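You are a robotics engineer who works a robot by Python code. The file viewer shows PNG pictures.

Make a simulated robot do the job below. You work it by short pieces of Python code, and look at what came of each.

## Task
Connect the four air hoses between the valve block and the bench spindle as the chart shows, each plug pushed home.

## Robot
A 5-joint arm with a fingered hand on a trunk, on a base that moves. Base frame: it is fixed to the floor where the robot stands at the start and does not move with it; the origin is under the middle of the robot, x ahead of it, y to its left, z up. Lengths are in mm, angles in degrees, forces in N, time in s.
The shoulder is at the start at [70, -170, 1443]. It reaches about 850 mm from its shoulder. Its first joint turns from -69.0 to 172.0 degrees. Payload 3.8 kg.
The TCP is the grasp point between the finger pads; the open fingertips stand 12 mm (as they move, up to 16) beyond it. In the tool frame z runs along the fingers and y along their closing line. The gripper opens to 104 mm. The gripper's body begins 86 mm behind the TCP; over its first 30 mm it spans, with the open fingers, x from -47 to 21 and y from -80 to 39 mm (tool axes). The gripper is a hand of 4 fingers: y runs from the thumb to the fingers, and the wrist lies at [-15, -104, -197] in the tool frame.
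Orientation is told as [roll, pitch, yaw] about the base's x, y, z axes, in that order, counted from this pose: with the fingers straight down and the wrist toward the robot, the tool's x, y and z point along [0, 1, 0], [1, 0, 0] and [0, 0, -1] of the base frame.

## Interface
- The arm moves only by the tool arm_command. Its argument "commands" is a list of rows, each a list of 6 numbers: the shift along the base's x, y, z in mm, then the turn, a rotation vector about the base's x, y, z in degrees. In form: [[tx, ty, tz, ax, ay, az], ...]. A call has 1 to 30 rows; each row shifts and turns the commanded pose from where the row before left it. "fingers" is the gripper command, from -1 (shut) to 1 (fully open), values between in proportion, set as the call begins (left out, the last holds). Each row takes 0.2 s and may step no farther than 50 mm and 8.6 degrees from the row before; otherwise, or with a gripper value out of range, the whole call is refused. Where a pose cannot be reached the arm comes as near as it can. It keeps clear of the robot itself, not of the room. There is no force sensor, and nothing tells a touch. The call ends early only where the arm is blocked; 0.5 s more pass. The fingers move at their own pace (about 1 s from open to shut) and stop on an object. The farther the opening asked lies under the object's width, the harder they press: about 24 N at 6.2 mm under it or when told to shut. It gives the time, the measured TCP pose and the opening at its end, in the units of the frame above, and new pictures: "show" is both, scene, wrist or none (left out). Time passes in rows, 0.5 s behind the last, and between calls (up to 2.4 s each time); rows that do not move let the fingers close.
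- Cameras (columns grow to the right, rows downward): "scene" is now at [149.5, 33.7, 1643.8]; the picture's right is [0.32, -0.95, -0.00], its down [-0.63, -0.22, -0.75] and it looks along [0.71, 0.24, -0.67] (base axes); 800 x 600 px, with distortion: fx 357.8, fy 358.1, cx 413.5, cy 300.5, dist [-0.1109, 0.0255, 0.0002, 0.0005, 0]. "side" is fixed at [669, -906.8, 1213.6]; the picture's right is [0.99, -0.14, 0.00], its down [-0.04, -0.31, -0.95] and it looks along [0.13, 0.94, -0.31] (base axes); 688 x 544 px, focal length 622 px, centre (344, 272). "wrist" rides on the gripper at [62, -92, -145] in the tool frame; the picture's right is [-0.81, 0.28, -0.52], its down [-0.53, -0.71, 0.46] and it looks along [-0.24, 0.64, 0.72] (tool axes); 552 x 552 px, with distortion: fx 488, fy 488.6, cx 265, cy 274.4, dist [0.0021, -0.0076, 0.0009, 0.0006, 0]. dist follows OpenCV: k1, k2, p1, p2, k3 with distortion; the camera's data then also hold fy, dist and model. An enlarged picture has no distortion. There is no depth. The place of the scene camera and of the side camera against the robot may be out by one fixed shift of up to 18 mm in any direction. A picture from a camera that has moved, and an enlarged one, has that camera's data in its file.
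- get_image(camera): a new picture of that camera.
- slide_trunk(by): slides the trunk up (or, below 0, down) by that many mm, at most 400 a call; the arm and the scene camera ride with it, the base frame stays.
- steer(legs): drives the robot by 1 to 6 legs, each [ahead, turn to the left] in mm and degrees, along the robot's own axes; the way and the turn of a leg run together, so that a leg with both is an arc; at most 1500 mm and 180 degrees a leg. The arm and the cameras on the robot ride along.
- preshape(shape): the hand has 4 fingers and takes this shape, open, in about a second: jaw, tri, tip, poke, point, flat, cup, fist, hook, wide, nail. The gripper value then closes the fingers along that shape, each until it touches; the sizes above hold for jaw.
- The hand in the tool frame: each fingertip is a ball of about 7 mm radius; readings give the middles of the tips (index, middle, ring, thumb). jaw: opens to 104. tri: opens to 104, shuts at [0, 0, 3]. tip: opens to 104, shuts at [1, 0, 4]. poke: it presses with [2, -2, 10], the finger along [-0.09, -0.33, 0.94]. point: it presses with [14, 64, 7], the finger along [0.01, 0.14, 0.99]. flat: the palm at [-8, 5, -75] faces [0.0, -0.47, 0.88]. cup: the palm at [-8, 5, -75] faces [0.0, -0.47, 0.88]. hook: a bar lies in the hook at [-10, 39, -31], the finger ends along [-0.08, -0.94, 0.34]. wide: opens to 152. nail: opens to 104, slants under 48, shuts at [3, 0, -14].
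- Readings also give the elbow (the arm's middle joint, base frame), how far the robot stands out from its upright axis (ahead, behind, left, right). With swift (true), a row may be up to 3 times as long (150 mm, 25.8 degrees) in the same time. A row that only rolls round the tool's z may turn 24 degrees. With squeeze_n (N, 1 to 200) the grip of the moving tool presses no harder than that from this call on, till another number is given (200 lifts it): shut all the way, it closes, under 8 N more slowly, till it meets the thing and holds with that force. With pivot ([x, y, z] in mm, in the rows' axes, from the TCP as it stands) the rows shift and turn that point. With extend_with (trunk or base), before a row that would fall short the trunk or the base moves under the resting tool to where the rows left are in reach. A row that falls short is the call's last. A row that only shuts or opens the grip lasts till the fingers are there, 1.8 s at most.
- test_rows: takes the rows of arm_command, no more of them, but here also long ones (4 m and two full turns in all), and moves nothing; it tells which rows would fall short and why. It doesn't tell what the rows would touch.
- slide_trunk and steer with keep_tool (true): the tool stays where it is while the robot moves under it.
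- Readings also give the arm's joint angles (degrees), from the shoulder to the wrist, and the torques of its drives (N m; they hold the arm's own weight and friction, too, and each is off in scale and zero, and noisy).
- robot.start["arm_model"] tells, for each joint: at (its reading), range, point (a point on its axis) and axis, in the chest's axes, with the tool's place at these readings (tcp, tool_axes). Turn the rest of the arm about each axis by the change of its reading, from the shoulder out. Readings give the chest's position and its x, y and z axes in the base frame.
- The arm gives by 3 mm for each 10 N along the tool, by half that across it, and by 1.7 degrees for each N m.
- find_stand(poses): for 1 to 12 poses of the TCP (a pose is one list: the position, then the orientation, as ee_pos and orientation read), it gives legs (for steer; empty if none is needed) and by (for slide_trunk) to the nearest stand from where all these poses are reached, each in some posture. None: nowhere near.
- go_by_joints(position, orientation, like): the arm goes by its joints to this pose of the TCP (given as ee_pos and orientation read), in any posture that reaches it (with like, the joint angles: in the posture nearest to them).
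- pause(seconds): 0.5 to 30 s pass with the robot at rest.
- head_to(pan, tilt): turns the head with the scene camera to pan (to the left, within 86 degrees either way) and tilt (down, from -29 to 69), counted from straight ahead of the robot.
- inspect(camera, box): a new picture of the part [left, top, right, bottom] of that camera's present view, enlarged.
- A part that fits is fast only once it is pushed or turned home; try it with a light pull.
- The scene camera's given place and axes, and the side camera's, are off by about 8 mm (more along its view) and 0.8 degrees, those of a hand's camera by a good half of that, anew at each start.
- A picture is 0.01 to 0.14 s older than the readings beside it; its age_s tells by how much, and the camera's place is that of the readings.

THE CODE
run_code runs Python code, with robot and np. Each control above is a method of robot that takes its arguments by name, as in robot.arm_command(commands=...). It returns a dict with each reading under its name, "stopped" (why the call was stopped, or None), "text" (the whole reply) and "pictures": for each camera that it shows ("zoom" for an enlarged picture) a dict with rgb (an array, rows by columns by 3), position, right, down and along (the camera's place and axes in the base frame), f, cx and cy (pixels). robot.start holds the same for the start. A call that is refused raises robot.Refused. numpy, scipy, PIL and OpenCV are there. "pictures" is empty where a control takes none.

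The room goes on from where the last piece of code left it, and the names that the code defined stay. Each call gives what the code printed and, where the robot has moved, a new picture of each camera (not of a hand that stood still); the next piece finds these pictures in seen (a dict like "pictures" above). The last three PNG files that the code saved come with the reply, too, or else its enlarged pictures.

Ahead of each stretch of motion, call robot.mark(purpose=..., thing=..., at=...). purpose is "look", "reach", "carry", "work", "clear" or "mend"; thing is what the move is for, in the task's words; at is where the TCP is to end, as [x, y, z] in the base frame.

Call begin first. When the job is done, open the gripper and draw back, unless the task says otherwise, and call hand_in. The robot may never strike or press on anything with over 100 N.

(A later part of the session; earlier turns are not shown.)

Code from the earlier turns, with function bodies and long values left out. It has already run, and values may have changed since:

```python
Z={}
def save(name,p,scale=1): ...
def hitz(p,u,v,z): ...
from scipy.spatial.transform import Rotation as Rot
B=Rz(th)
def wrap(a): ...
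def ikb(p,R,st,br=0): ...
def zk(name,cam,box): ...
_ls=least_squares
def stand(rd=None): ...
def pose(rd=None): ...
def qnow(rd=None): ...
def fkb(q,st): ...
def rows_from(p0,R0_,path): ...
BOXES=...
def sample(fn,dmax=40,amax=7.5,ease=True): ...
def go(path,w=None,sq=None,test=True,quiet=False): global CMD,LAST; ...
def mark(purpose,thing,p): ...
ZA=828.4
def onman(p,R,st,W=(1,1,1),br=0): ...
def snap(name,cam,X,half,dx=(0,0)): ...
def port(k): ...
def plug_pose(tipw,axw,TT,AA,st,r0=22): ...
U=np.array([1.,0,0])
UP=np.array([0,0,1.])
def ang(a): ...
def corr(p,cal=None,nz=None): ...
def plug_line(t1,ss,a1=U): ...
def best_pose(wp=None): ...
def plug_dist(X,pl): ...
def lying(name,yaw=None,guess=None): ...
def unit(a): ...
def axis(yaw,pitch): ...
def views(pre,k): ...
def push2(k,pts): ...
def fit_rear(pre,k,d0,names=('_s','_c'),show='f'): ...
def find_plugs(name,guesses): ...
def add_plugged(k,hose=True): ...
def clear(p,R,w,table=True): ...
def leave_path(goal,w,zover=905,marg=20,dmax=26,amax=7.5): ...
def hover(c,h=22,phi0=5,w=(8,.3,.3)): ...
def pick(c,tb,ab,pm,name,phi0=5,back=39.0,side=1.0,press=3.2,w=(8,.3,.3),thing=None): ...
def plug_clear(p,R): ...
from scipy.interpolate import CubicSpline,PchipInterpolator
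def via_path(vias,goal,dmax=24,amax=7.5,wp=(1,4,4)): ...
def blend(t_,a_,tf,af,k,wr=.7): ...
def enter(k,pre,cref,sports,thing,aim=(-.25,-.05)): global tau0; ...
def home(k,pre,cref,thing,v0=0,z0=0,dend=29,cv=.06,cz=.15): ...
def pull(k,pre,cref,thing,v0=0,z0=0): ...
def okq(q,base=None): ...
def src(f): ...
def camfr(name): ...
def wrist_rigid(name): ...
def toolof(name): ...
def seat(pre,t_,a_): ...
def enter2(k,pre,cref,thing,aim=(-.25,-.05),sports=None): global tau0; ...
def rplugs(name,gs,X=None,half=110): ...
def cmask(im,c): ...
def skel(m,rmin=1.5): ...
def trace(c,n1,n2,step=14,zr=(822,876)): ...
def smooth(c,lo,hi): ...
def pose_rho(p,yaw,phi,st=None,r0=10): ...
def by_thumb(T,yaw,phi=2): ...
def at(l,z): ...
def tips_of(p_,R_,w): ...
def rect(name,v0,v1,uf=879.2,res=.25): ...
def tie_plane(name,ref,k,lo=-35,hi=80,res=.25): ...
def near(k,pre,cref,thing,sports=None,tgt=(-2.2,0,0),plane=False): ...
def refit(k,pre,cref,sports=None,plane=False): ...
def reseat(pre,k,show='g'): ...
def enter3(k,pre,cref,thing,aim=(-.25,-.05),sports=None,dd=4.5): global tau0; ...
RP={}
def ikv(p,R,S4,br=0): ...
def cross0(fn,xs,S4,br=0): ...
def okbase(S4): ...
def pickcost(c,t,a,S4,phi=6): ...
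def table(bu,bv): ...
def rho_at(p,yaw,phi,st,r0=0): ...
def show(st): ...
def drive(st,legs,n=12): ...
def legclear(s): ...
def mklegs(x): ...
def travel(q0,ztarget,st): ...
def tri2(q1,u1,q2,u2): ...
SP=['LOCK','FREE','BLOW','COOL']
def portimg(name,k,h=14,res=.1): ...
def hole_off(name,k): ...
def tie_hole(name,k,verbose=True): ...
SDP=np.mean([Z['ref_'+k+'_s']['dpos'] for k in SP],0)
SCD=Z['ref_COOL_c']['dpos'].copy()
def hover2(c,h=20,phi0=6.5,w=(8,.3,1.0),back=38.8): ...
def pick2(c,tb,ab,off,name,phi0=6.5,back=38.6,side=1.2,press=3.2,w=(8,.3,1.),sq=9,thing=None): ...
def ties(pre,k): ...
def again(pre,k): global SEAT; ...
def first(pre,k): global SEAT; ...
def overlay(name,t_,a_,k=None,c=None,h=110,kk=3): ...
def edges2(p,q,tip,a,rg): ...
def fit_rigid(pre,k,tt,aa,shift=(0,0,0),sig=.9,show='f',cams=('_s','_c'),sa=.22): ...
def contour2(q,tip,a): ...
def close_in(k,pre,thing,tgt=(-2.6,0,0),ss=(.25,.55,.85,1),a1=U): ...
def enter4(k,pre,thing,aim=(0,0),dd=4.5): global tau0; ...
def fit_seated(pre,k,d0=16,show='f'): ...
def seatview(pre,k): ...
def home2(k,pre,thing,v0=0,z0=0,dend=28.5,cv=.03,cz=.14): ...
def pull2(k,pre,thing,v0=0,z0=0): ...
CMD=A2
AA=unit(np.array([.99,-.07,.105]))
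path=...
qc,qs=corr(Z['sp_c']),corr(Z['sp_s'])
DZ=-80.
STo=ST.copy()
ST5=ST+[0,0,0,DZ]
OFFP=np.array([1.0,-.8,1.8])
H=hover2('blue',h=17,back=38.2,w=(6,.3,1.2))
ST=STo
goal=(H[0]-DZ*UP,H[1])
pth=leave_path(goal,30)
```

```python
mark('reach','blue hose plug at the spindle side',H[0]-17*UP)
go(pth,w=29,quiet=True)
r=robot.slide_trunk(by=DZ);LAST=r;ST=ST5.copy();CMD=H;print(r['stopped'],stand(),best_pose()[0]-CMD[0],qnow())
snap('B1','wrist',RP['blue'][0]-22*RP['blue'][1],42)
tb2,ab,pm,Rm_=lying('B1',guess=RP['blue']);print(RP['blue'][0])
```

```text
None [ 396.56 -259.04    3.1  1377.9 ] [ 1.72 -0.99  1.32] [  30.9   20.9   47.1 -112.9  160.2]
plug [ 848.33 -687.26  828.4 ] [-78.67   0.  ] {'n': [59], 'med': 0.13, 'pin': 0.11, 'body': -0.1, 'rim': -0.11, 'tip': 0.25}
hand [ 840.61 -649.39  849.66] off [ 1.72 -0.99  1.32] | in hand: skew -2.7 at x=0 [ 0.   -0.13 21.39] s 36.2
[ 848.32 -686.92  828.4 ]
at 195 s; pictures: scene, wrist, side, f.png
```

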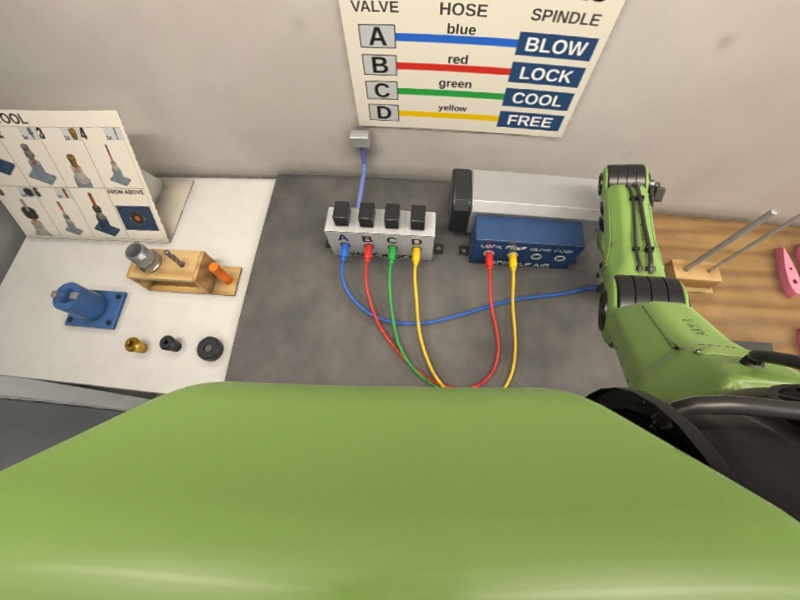

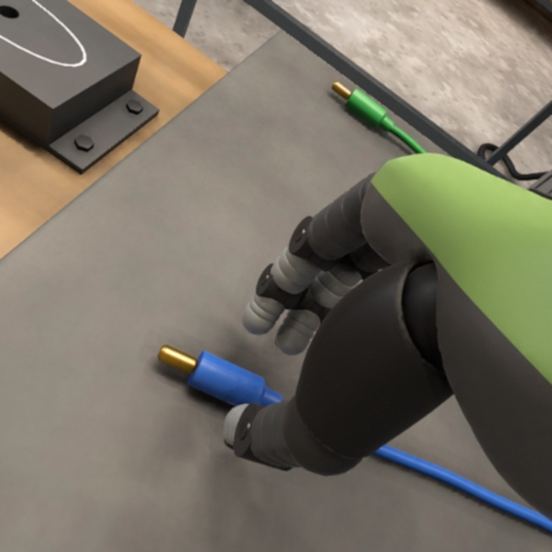

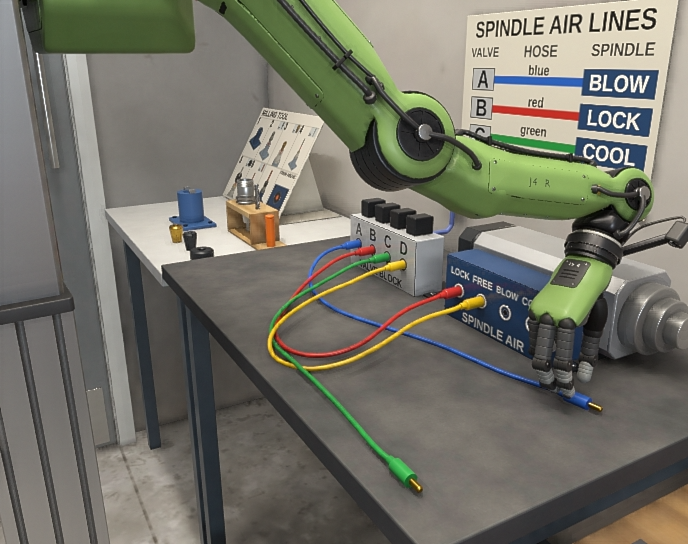

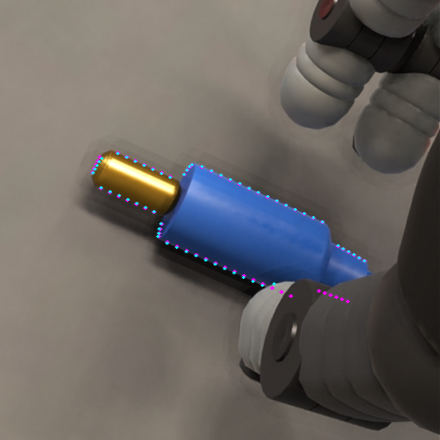

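```python
ST=np.array([396.2,-258.6,3.1,1378.])
for k in SP[2:]:
    snap('ref_'+k+'_c','scene',port(k)-20*U,40);Z['ref_'+k+'_c']['dpos']=SCD.copy();tie_hole('ref_'+k+'_c',k)
tb,ab,pm,Rm_=pick2('blue',np.array([848.3,-687.1,ZA]),axis(-78.9,0),[1.2,-.9,1.2],'B2',back=38.3,sq=11,w=(6,.3,1.2))
```

```text
hole ref_BLOW_c [-1.44 -0.12 -0.72] r 3.89 left [ 0. -0.]
  hole ref_COOL_c [-1.56 -0.24 -0.73] r 3.83 left [-0. -0.]
grasp [ 839.67 -649.32  833.18] [-4.2   6.48  0.36] [  32.97   20.43   39.93 -108.11  161.78]
t 196.7 pos [ 837.9  -649.43  832.5 ] err [-0.57 -1.    3.72] rot err [0.2  0.25 0.14] w 8.3
  tips [[9.4, 11.8, 4.9], [-8.4, 10.9, 3.6], [-25.6, -6.8, -55.4], [0.3, -16.4, 4.4]] q [  33.6   20.4   38.7 -107.8  161.5] tau [13.54  3.81  4.21  0.8  -0.08] st [ 394.52 -258.77    3.1  1377.7 ]
plug [ 850.06 -686.61  828.4 ] [-74.07   0.  ] {'n': [55], 'med': 0.11, 'pin': 0.09, 'body': -0.07, 'rim': -0.11, 'tip': 0.5}
hand [ 838.19 -649.14  832.6 ] off [-0.29 -0.72  3.82] | in hand: skew -9.0 at x=0 [ 0.   -1.2   4.23] s 38.7
at 197 s; pictures: scene, wrist, side, f.png
```

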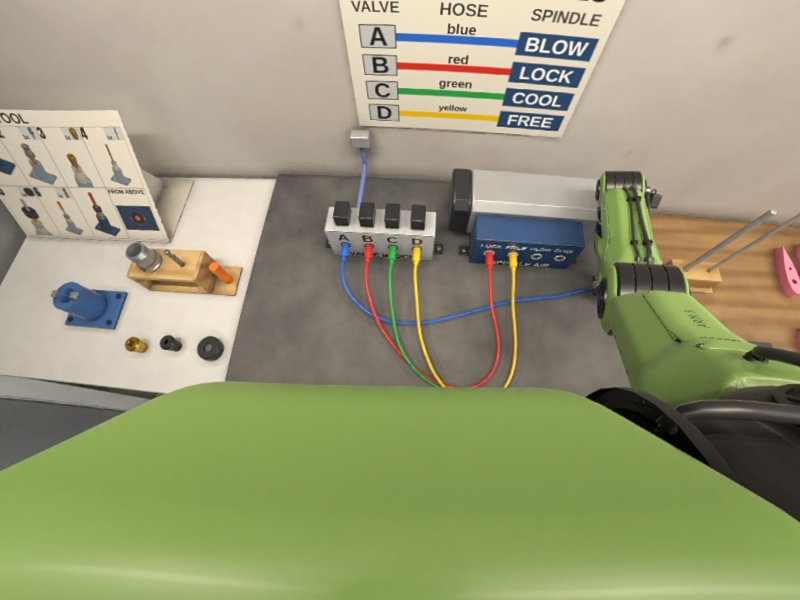

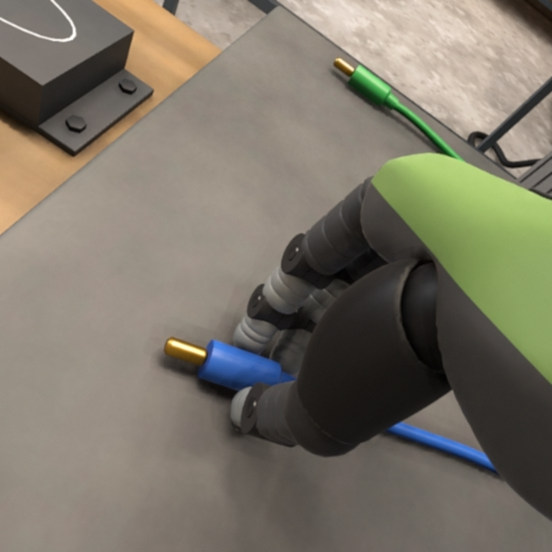

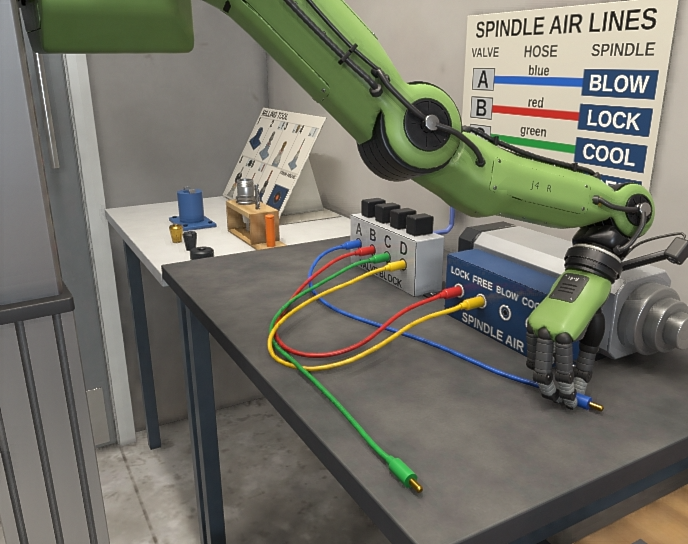

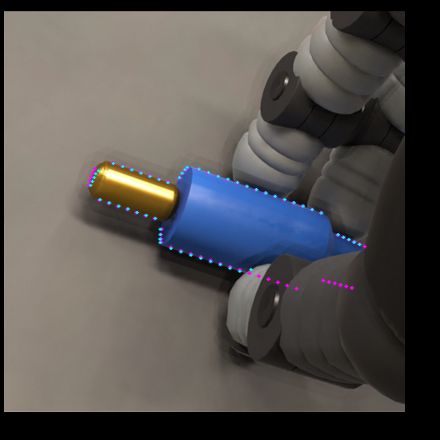

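```python
def via_path(vias,goal,dmax=24,amax=7.5,j6=-111.5):
    a0=CMD[1]@AA;P=np.array([CMD[0]]+[v[0] for v in vias]+[goal[0]],float);Y=np.array([ang(a0)[0]]+[v[1] for v in vias]+[ang(goal[1]@AA)[0]],float)
    t=np.r_[0,np.cumsum(np.sqrt(np.linalg.norm(np.diff(P,axis=0),axis=1)**2+(np.diff(Y)*1.5)**2))];t/=t[-1]
    cp=PchipInterpolator(t,P);cy=PchipInterpolator(t,Y);SS=np.linspace(0,1,41);Rs=[CMD[1]]
    for s in SS[1:]:
        p=cp(s);Rprev=Rs[-1]
        def f(x):
            R=Rot.from_rotvec(x-1,degrees=True).as_matrix()@Rprev;q,res=ikb(p,R,ST);e=ang(R@AA)
            if not np.isfinite(res): return np.ones(8)*1e3
            return np.r_[res*100,wrap(e[0]-cy(s))*1.,e[1]*1.,(x-1)*.25,max(0,q[4]-168)*3,max(0,j6-q[3])*4]
        x=_ls(f,np.ones(3)).x-1;Rs.append(Rot.from_rotvec(x,degrees=True).as_matrix()@Rprev)
    Qs=np.array([ikb(cp(s),R,ST)[0] for s,R in zip(SS,Rs)]);dq=ikb(*goal,ST)[0]-Qs[-1];Qs=Qs+np.outer(SS**4,dq)
    cq=CubicSpline(SS,Qs);path=sample(lambda s:fkb(cq(s),ST),dmax=dmax,amax=amax);path[-1]=goal
    for p,R in path: print(p,ang(R@AA),round(clear(p,R,12)),round(plug_clear(p,R)),ikb(p,R,ST)[0])
    return path
TT=np.array([38.4,-6.8,8.2]);AA=unit(np.array([.985,-.13,.095]))
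OFF=np.array([1.0,0,1.5])
pp,Rp,rho,qp=plug_pose(port('BLOW')-16*U-OFF,U,TT,AA,ST,24);print(pp,rho,qp)
c0=CMD[0].copy()
path=via_path([(c0+[-2,3,11],-73),((826,-622,853),-63),((813,-572,868),-42),((815,-522,875),-16)],(pp,Rp),dmax=24)
print(robot.test_rows(commands=rows_from(*CMD,path))['text'])
```

```text
[ 821.99 -496.51  872.7 ] 24.065789004385152 [   2.19   13.43  103.12 -106.09  101.79]
Traceback (most recent call last):
  File "code187", line 20, in <module>
    path=via_path([(c0+[-2,3,11],-73),((826,-622,853),-63),((813,-572,868),-42),((815,-522,875),-16)],(pp,Rp),dmax=24)
  File "code187", line 13, in via_path
    cq=CubicSpline(SS,Qs);path=sample(lambda s:fkb(cq(s),ST),dmax=dmax,amax=amax);path[-1]=goal
ValueError: `y` must contain only finite values.
at 197 s; pictures: none, as the robot has not moved
```

```python
print(ikb(*CMD,ST),ang(CMD[1]@AA))
for p_,yw in[(c0+[0,0,0],-75.5),(c0+[-2,3,11],-73),((832,-635,847),-68),((826,-622,853),-63),((813,-572,868),-42),((815,-522,875),-16)]:
    try:
        pp_,R_,r0,q_=plug_pose(np.array(p_)+38.4*axis(yw,0)+[0,0,-4],axis(yw,0),TT,AA,ST,3);print(pp_,round(r0,1),q_)
    except Exception as e: print(p_,'x',e)
```

```text
(array([  33.02,   20.26,   39.  , -107.18,  161.93]), -6.858428276578379e-06) [-75.66   0.97]
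[ 836.61 -647.7   829.27] -2.1 [  33.75   20.28   37.51 -107.4   161.1 ]
[ 834.56 -644.79  840.26] -1.8 [  30.22   20.45   46.22 -111.82  159.43]
[ 829.9  -634.59  847.42] 0.1 [  24.68   20.2    58.04 -115.27  156.56]
[ 823.72 -621.85  853.35] 2.3 [  19.77   19.81   68.16 -117.37  153.75]
[ 810.36 -573.19  867.97] 12.0 [   7.34   18.15   92.6  -116.39  139.45]
[ 813.02 -524.7   874.59] 20.3 [   2.11   15.67  102.69 -110.17  117.08]
at 197 s; pictures: none, as the robot has not moved
```

```python
p=dict(robot.get_image(camera='side')['pictures']['side']);p['cam']='side';p['dpos']=SDP;q=corr(p)
a_=B.T@hitz(q,421,492,ZA);b_=B.T@hitz(q,390,460,ZA);print(a_,ang(unit(a_-b_)))
RP.update(rplugs('rp_g',{'green':(a_[:2],ang(unit(a_-b_))[0])},half=50))
t,a=RP['green'];g=t-38.3*a+[1.2,-.3,4.6];yw=ang(a)[0]
for h in(-7,-9,-11,-13):
  for z in(1435,1450,1465,1480):
    st=np.array([396.2,-258.6,h,z]);o=[rho_at(g,yw+sk,6.5,st) for sk in(0,4,8)];hv=rho_at(g+[0,0,20],yw+4,6.5,st);i1=rho_at(port('COOL')-55*U+[0,-3,3],0,4,st,20)
    print(h,z,np.round([x[0] for x in o],1),np.round(o[1][1]),'hover j6',round(hv[1][3]),'| COOL',round(i1[0],1),np.round(i1[1]),'leg',round(legclear(st)))
```

```text
[ 587.07 -701.62  828.4 ] [-91.9   0. ]
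green [ 588.08 -699.69  828.4 ] [-90.94   0.01] {'n': [61], 'med': 0.06, 'pin': 0.04, 'body': -0.08, 'rim': -0.09, 'tip': 0.1}
-7 1435 [-14.7 -10.3  -6.4] [   2.   18.   70. -117.  163.] hover j6 -122 | COOL 27.2 [  8.   9.  85. -89.  84.] leg 48
-7 1450 [-13.4  -9.1  -5.3] [   2.   18.   67. -113.  164.] hover j6 -118 | COOL 27.4 [  8.   9.  82. -86.  84.] leg 48
-7 1465 [-12.2  -7.9  -4.1] [   3.   18.   64. -109.  164.] hover j6 -115 | COOL 27.6 [  9.   9.  79. -83.  84.] leg 48
-7 1480 [-10.8  -6.6  -2.9] [   3.   17.   61. -105.  164.] hover j6 -111 | COOL 27.9 [  9.   9.  75. -80.  84.] leg 48
-9 1435 [-10.4  -6.2  -2.5] [   1.   18.   74. -115.  163.] hover j6 -120 | COOL 28.6 [  9.   8.  84. -89.  82.] leg 48
-9 1450 [-9.2 -5.  -1.4] [   1.   17.   71. -112.  163.] hover j6 -117 | COOL 28.8 [ 10.   8.  81. -86.  82.] leg 48
-9 1465 [-8.  -3.9 -0.3] [   1.   17.   68. -108.  164.] hover j6 -113 | COOL 29.0 [ 10.   7.  77. -83.  82.] leg 48
-9 1480 [-6.7 -2.7  0.8] [   2.   17.   65. -104.  164.] hover j6 -109 | COOL 29.2 [ 11.   7.  73. -79.  82.] leg 48
-11 1435 [-6.  -2.1  1.2] [  -1.   17.   78. -113.  163.] hover j6 -118 | COOL 30.1 [ 11.   6.  82. -89.  80.] leg 52
-11 1450 [-4.9 -1.   2.3] [  -0.   17.   75. -110.  163.] hover j6 -115 | COOL 30.2 [ 11.   6.  79. -85.  80.] leg 52
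-11 1465 [-3.7  0.1  3.3] [  -0.   16.   72. -106.  163.] hover j6 -111 | COOL 30.4 [ 12.   6.  75. -82.  80.] leg 52
-11 1480 [-2.5  1.3  4.4] [   0.   16.   69. -102.  163.] hover j6 -107 | COOL 30.6 [ 12.   6.  71. -79.  80.] leg 52
-13 1435 [-1.6  2.   4.9] [  -2.   17.   81. -111.  162.] hover j6 -116 | COOL 31.5 [ 12.   5.  80. -88.  78.] leg 56
-13 1450 [-0.5  3.   5.9] [  -2.   16.   78. -108.  162.] hover j6 -112 | COOL 31.6 [ 13.   5.  77. -85.  78.] leg 56
-13 1465 [0.6 4.  6.9] [  -1.   16.   75. -104.  162.] hover j6 -109 | COOL 31.8 [ 13.   4.  73. -82.  78.] leg 56
-13 1480 [1.7 5.1 7.9] [  -1.   15.   72. -100.  163.] hover j6 -105 | COOL 31.9 [ 14.   4.  69. -79.  78.] leg 56
at 197 s; pictures: f.png
```

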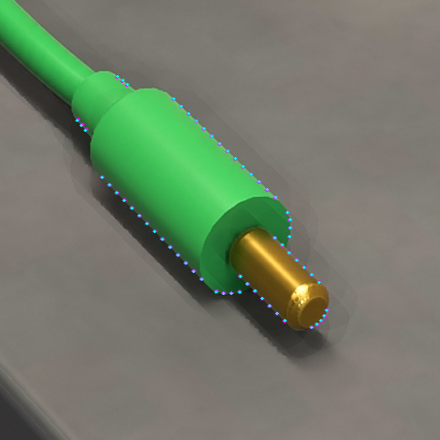

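```python
DZ=45.;STo=ST.copy();CMDo=CMD
ST=STo+[0,0,0,DZ];CMD=(CMDo[0]+(DZ+2.5)*UP,CMDo[1]);CMD=(CMD[0],onman(*CMD,ST))
pp,Rp,rho,qp=plug_pose(port('BLOW')-16*U-OFF,U,TT,AA,ST,24);print(pp,rho,qp)
vias=[((826,-620,876),-62),((813,-572,877),-42),((815,-522,877),-16)]
try: path=via_path(vias,(pp,Rp),dmax=24,j6=-113)
except Exception as e: print('x',e)
ST=STo;CMD=CMDo
```

```text
[ 821.99 -496.57  872.64] 25.027937775167704 [  1.49  12.46  94.91 -97.16 101.99]
[ 835.22 -641.88  876.21] [-72.33   0.01] 40 56 [  29.9    19.99   45.42 -109.76  159.37]
[ 829.02 -627.94  876.08] [-65.65  -0.  ] 29 59 [  22.84   19.37   58.7  -111.85  155.65]
[ 823.66 -613.26  876.12] [-59.09  -0.  ] 26 55 [  17.29   18.78   68.75 -112.01  151.73]
[ 817.91 -597.03  876.53] [-52.52   0.  ] 32 49 [  12.52   18.11   77.06 -111.32  147.56]
[ 813.86 -580.71  876.97] [-45.88   0.01] 40 42 [   8.73   17.39   83.42 -109.89  142.93]
[ 813.22 -565.81  877.05] [-39.11   0.01] 41 32 [   6.14   16.69   87.68 -107.88  137.66]
[ 813.54 -551.79  877.05] [-32.19   0.02] 40 28 [   4.23   15.99   90.74 -105.8   131.89]
[ 814.13 -538.36  877.04] [-25.14   0.02] 40 26 [   2.81   15.27   93.   -103.81  125.73]
[ 814.95 -525.51  877.04] [-18.02   0.02] 40 24 [   1.81   14.53   94.61 -101.98  119.25]
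[ 816.65 -513.36  876.35] [-10.83   0.03] 39 21 [   1.29   13.74   95.44 -100.15  112.52]
[ 820.19 -502.05  874.01] [-3.62  0.03] 33 18 [  1.35  12.9   95.21 -98.12 105.54]
[ 821.99 -496.57  872.64] [0. 0.] 28 16 [  1.49  12.46  94.91 -97.16 101.99]
at 197 s; pictures: none, as the robot has not moved
```

```python
mark('carry','blue hose plug to port BLOW',pp)
r=robot.slide_trunk(by=DZ);LAST=r;ST=STo+[0,0,0,DZ];pb,Rb_=best_pose();print(stand(),pb-CMDo[0],r['width'])
for k in SP[2:3]:
    snap('ref_'+k+'_c','scene',port(k)-20*U,40);Z['ref_'+k+'_c']['dpos']=SCD.copy();tie_hole('ref_'+k+'_c',k)
dzc=np.clip(pb[2]-1.3-CMDo[0][2],DZ,DZ+4);CMD=(CMDo[0]+dzc*UP,CMDo[1]);CMD=(CMD[0],onman(*CMD,ST))
if r['width']>4:
    path=via_path(vias,(pp,Rp),dmax=24,j6=-113)
    go(path)
    views('W1','BLOW');tr,ar=first('W1','BLOW')
```

```text
[ 396.61 -258.63    3.1  1417.6 ] [ 0.4  -0.61 44.71] 9.7
  hole ref_BLOW_c [-1.14 -0.1  -0.57] r 3.8 left [0. 0.]
[ 835.19 -641.84  874.53] [-72.34   0.01] 39 56 [  29.97   19.94   44.99 -109.32  159.41]
[ 829.   -627.9   875.68] [-65.64  -0.  ] 29 59 [  22.83   19.36   58.64 -111.76  155.65]
[ 823.65 -613.22  876.3 ] [-59.07  -0.  ] 26 55 [  17.27   18.79   68.81 -112.05  151.72]
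[ 817.9  -596.98  876.74] [-52.5   0. ] 32 49 [  12.5    18.12   77.12 -111.36  147.54]
[ 813.85 -580.68  877.01] [-45.86   0.01] 40 42 [   8.73   17.39   83.44 -109.89  142.92]
[ 813.22 -565.78  877.05] [-39.1    0.01] 41 32 [   6.14   16.69   87.69 -107.87  137.65]
[ 813.54 -551.77  877.05] [-32.18   0.02] 40 28 [   4.23   15.99   90.75 -105.79  131.88]
[ 814.13 -538.35  877.04] [-25.14   0.02] 40 26 [   2.81   15.27   93.   -103.81  125.72]
[ 814.95 -525.5   877.04] [-18.01   0.02] 40 24 [   1.81   14.53   94.61 -101.98  119.25]
[ 816.65 -513.35  876.35] [-10.83   0.03] 39 21 [   1.29   13.74   95.44 -100.15  112.51]
[ 820.19 -502.05  874.01] [-3.61  0.03] 33 18 [  1.35  12.9   95.21 -98.12 105.54]
[ 821.99 -496.57  872.64] [0. 0.] 28 16 [  1.49  12.46  94.91 -97.16 101.99]
t 200.6 pos [ 822.24 -498.17  873.7 ] err [ 0.25 -1.6   1.06] rot err [-0.03  0.05 -0.04] w 8.0
  tips [[7.3, 9.4, 4.2], [-8.5, 10.7, 2.6], [-24.3, -3.2, -66.0], [-0.7, -13.8, 2.6]] q [  1.8  12.6  95.6 -98.2 102. ] tau [ 7.75  3.47  5.81 -0.01  0.  ] st [ 396.63 -258.31    3.1  1417.6 ]
  static W1_c 44 of 46 [-1.32  0.01 -0.5 ]
  fine n 93 med 0.019 sd [0.05 0.04 0.26 0.06 0.12]
  fine n 93 med 0.019 sd [0.05 0.04 0.26 0.06 0.12]
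seat (array([37.62, -8.33,  6.8 ]), array([ 0.98, -0.18,  0.09])) at x=0 [ 0.   -1.37  3.37]
  by the hand [-17.25   0.23   1.05] [2.59 1.41]
  rigid fit   [-17.06  -0.23  -0.14] [2.39 1.46] x [ 0.18 -0.32 -1.22  0.21  0.05] n [22, 59] med [0.09, 0.12] sd [0.09 0.05 0.07 0.12 0.16]
at 201 s; pictures: scene, wrist, side, g.png, f.png
```

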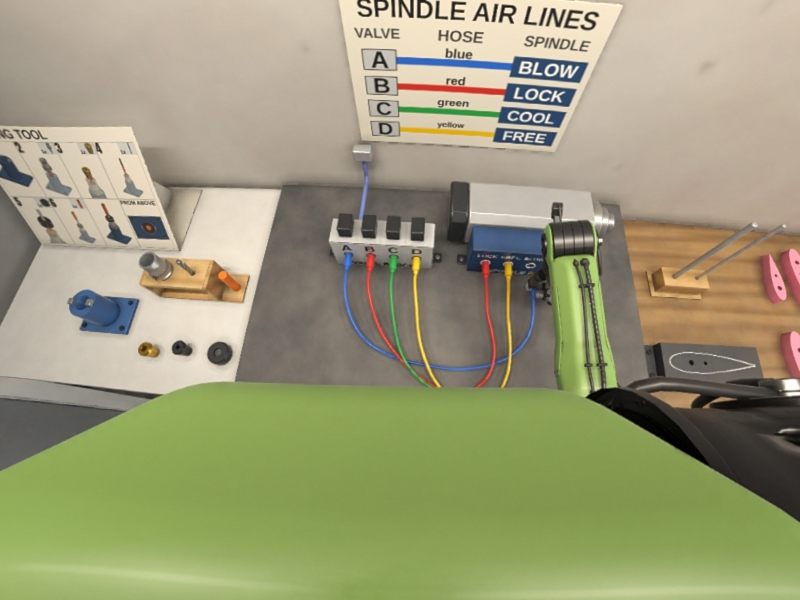

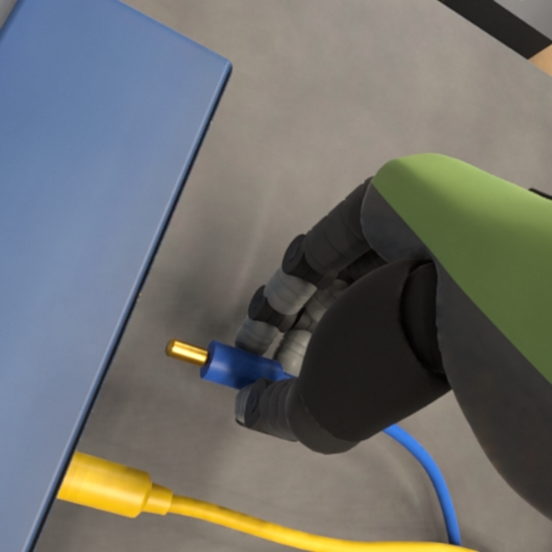

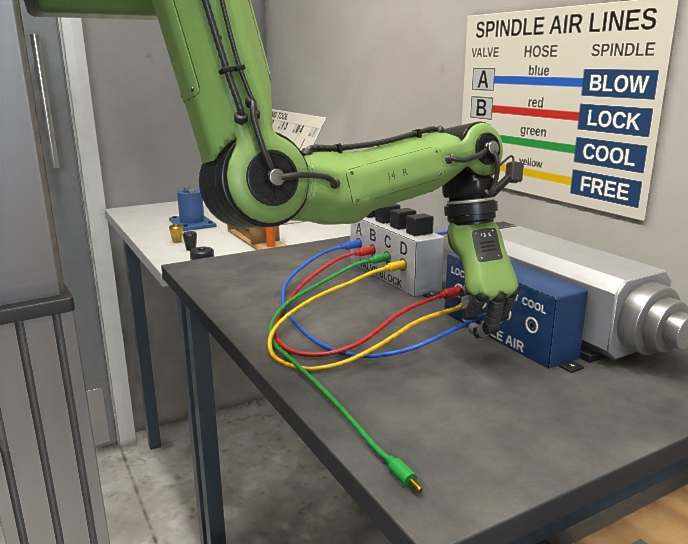

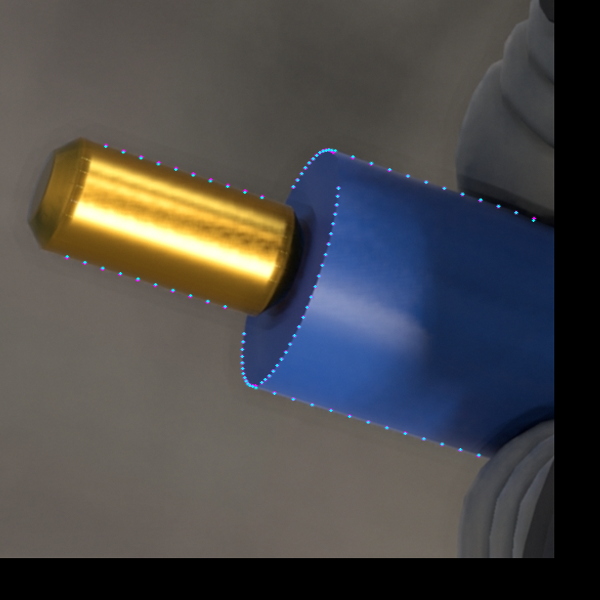

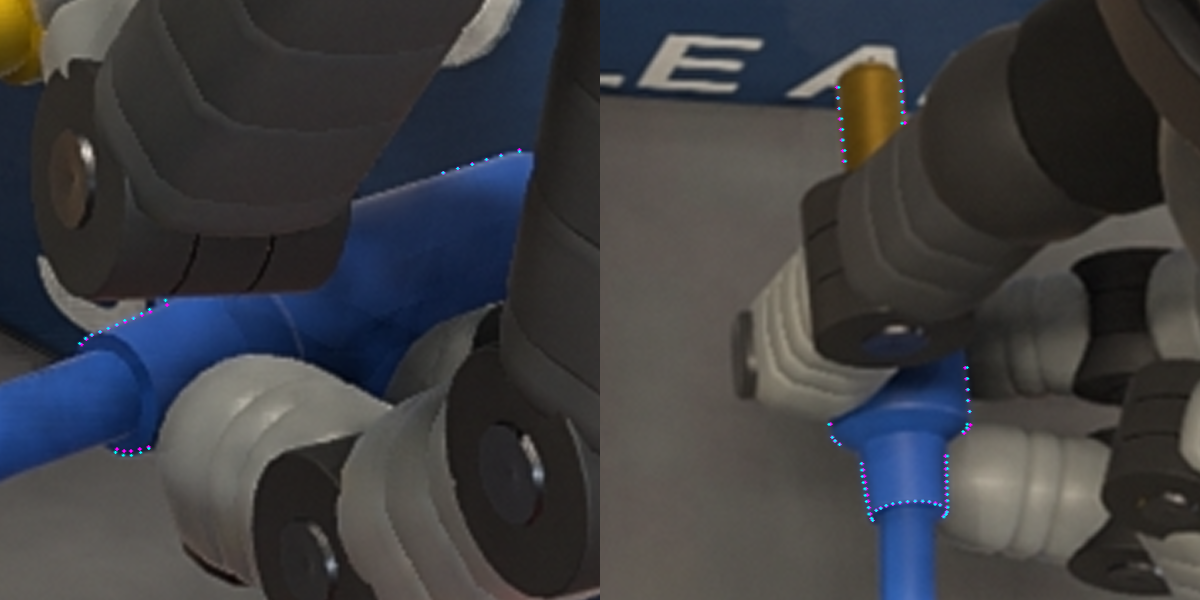

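```python
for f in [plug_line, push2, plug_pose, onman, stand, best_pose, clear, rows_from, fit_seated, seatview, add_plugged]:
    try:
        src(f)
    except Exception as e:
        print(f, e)
print(stand(), ST, B.T@tr-port('BLOW'), B.T@ar)
```

```text
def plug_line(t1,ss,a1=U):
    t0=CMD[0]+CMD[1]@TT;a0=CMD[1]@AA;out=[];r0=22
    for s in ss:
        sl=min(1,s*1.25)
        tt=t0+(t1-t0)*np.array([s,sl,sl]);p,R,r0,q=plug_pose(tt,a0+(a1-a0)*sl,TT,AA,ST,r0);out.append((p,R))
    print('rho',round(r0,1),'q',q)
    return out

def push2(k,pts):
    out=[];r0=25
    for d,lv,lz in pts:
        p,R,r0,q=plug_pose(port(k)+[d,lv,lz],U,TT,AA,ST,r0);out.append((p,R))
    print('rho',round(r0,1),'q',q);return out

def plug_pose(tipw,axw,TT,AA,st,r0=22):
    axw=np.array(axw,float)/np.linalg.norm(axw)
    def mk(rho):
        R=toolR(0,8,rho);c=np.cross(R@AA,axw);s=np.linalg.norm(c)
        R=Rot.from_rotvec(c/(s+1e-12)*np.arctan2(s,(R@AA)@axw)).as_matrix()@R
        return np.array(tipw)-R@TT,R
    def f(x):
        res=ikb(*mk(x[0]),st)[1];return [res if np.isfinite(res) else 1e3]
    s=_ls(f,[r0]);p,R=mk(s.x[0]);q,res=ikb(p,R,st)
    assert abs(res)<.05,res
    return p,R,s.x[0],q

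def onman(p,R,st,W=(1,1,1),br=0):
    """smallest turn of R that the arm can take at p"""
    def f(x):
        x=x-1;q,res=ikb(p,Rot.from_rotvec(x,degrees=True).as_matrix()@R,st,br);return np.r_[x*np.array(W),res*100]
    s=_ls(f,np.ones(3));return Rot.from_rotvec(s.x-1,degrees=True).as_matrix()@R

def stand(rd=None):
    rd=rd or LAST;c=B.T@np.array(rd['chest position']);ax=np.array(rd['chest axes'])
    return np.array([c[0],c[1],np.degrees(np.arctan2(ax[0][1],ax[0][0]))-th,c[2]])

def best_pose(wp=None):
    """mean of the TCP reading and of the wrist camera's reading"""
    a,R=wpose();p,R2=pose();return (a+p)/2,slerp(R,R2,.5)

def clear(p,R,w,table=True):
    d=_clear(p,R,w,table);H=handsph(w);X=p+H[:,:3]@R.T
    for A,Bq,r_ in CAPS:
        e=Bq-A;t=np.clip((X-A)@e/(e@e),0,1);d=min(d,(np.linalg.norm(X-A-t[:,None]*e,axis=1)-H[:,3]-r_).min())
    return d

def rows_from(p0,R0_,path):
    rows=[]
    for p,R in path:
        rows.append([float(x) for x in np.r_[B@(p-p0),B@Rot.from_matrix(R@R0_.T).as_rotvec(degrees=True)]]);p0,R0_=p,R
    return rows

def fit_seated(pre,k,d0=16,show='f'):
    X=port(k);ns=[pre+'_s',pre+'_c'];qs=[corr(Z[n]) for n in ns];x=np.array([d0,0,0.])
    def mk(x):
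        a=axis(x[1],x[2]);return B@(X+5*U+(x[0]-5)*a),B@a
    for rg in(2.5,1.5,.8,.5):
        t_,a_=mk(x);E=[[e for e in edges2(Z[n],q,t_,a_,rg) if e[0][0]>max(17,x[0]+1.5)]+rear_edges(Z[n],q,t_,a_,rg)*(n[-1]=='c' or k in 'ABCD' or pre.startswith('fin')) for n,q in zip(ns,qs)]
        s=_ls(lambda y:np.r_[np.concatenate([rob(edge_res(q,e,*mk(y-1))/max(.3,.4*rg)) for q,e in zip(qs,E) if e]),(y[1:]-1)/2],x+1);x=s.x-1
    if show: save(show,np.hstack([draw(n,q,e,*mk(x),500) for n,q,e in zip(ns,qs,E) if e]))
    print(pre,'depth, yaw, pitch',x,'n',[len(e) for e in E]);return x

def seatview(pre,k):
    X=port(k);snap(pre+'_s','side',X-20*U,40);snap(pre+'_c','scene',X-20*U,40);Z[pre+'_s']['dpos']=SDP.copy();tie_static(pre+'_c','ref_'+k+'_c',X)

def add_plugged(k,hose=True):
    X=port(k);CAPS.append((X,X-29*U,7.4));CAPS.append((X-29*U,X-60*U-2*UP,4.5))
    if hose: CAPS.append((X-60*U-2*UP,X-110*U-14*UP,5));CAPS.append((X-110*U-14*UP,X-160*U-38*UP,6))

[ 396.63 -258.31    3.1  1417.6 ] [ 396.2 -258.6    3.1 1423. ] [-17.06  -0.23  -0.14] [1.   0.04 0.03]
at 201 s; pictures: none, as the robot has not moved
```

```python
print(qnow())
for zz in (1423,1417.6):
    st=ST.copy();st[3]=zz
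    print(zz,ikb(*CMD,st), ikb(*pose(),st))
    for d in (-17,-2.4,16,29):
        p,R,r0,q=plug_pose(port('BLOW')+[d,0,0],U,TT,AA,st,25);print('  ',d,round(r0,2),q)
```

```text
[  1.8  12.6  95.6 -98.2 102. ]
1423 (array([  1.49,  12.46,  94.91, -97.16, 101.99]), -1.6601143701499935e-09) (array([  1.57,  12.73,  94.98, -97.36, 101.99]), 0.23655586643131354)
   -17 25.0 [  1.5   12.49  95.21 -97.46 101.99]
   -2.4 25.25 [  4.02  12.27  92.28 -96.99 101.46]
   16 25.6 [  7.23  12.    88.38 -96.21 100.82]
   29 25.86 [  9.53  11.81  85.45 -95.53 100.38]
1417.6 (array([  1.51,  12.65,  95.95, -98.22, 101.98]), 0.19300697680915574) (array([  1.58,  12.92,  96.02, -98.41, 101.98]), 0.4332878383183476)
   -17 24.88 [  1.52  12.61  96.25 -98.53 101.98]
   -2.4 25.14 [  4.04  12.38  93.33 -98.06 101.45]
   16 25.49 [  7.24  12.1   89.44 -97.28 100.81]
   29 25.75 [  9.53  11.91  86.53 -96.6  100.36]
at 201 s; pictures: none, as the robot has not moved
```

```python
ST[3]=1417.6
thing='blue hose plug into BLOW'
tr,ar=close_in('BLOW','W2',thing,tgt=(-2.4,0,0))
print(B.T@tr-port('BLOW'),B.T@ar)
```

```text
in hand [38.42 -7.15  6.87] [ 0.98 -0.18  0.09]
rho 25.5 q [  5.16  12.    92.1  -99.85 103.27]
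clear [28, 28, 26, 25]
t 201.8 pos [ 838.55 -495.24  874.9 ] err [ 1.93 -0.52  1.13] rot err [-0.02 -0.1   0.07] w 7.0
  tips [[8.5, 9.3, 3.5], [-8.5, 10.7, 2.6], [-24.3, -3.2, -66.0], [-2.3, -13.4, 3.5]] q [  5.3  12.1  91.9 -99.6 103.3] tau [ 8.94  3.33  5.73 -0.08 -0.03] st [ 396.5  -258.37    3.1  1417.6 ]
  static W2_c 12 of 15 [-1.26 -0.06 -0.48]
  reseat n 94 x [ 0.18  0.11 -0.1  -0.27  1.85] med 0.015
seat (array([37.77, -9.05,  5.83]), array([ 0.98, -0.2 ,  0.06]))
  by the hand [-1.44  1.09  2.55] [0.51 2.06]
  rigid fit   [-2.04  0.47  1.36] [0.38 2.16] x [-0.6  -0.53 -1.25  0.13  0.09] n [17, 54] med [0.1, 0.08] sd [0.09 0.05 0.08 0.14 0.18]
[-2.04  0.47  1.36] [1.   0.01 0.04]
at 202 s; pictures: scene, wrist, side, g.png, f.png
```

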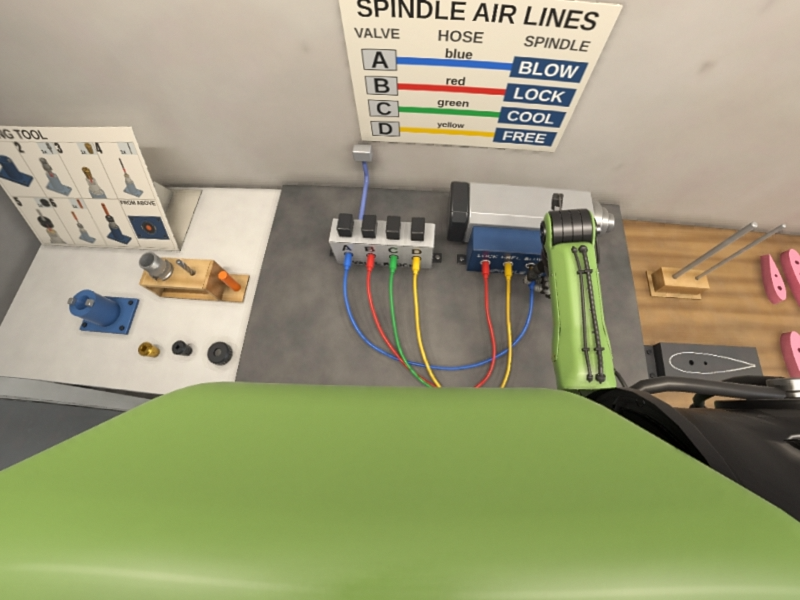

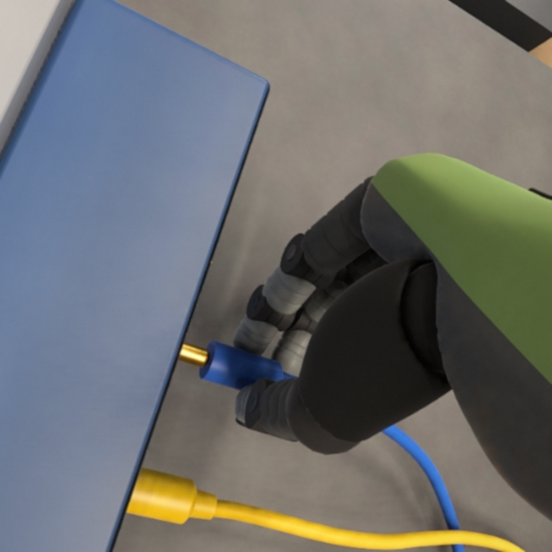

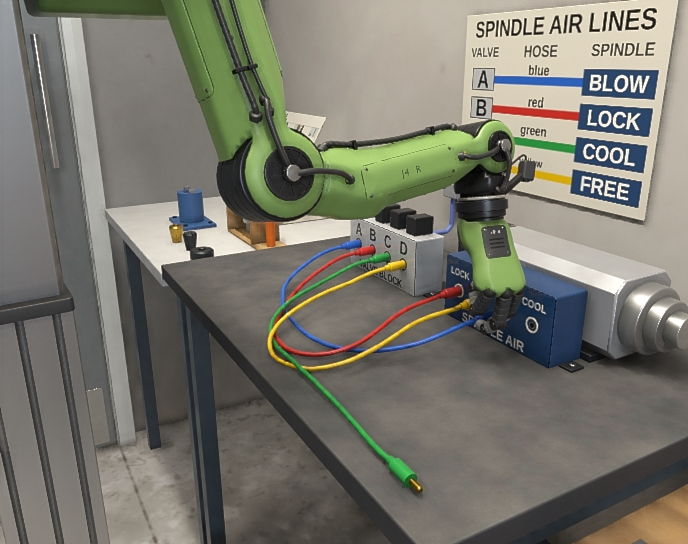

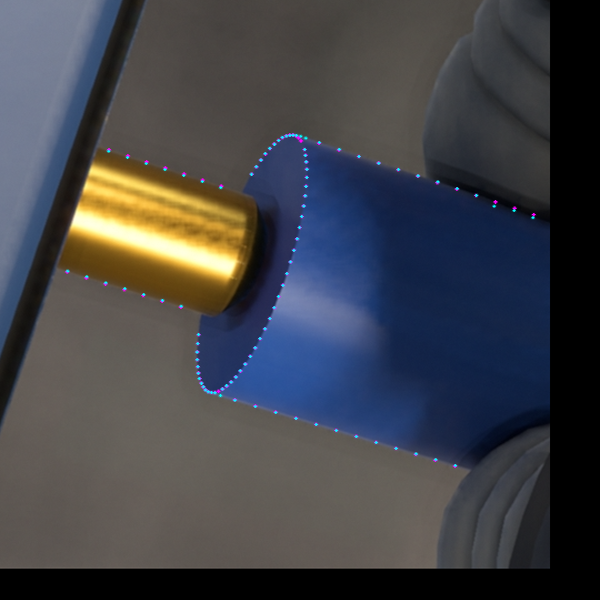

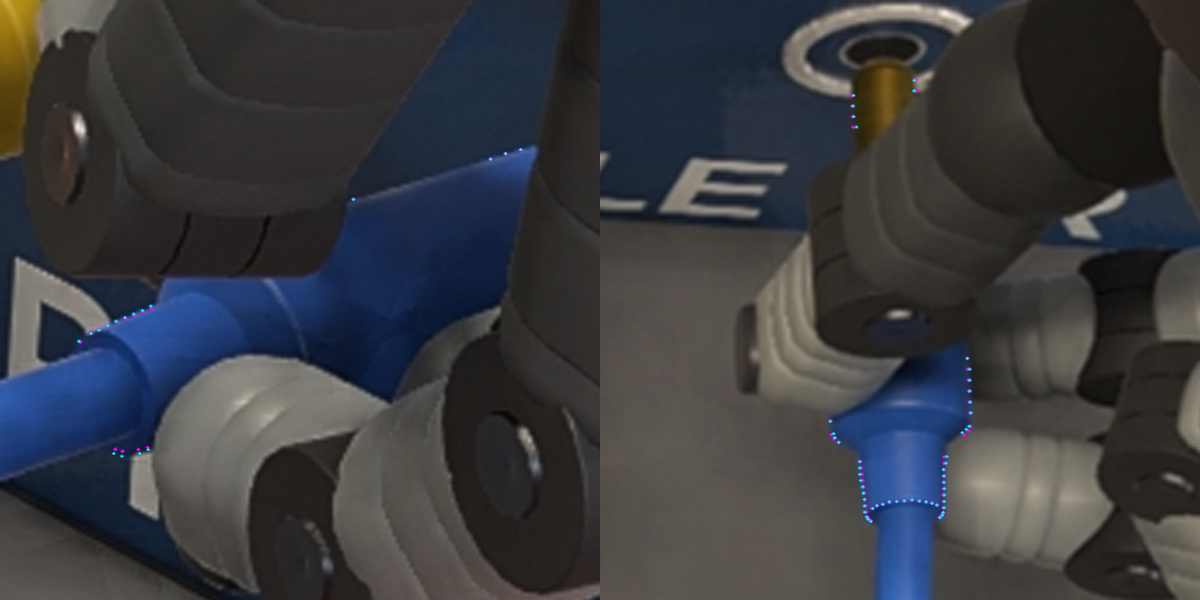

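```python
t4,a4=enter4('BLOW','W3',thing,aim=(-.1,-.3))
print(B.T@t4-port('BLOW'),B.T@a4)
```

```text
in hand [38.69 -8.21  5.86] [ 0.98 -0.2   0.06]
rho 25.6 q [   7.79   11.79   88.89 -101.39  102.68]
t 203.2 pos [ 845.32 -496.61  874.6 ] err [ 2.08 -1.58  0.99] rot err [-0.09 -0.07 -0.05] w 7.1
  tips [[8.5, 9.3, 3.5], [-8.5, 10.7, 2.6], [-24.3, -3.2, -66.0], [-2.3, -13.4, 3.5]] q [   8.1   11.9   88.5 -101.3  102.7] tau [10.07  3.11  5.83  0.17 -0.02] st [ 396.28 -258.39    3.1  1417.6 ]
force [ 2.1   0.33 -0.54]
  static W3_c 10 of 14 [-1.21 -0.09 -0.47]
  reseat n 65 x [-0.34 -0.18  0.42  0.03 -6.08] med 0.092
seat (array([37.29, -7.29,  9.22]), array([ 0.98, -0.15,  0.16]))
  by the hand [ 4.63  0.35 -3.39] [ 0.04 -6.36]
  rigid fit   [ 1.85  0.97 -2.16] [-0.2  -6.23] x [-2.79  0.78  1.14  0.23  0.13] n [3, 44] med [0.24, 0.15] sd [0.16 0.1  0.23 0.21 0.21]
[ 1.85  0.97 -2.16] [ 0.99 -0.   -0.11]
at 203 s; pictures: scene, wrist, side, g.png, f.png
```

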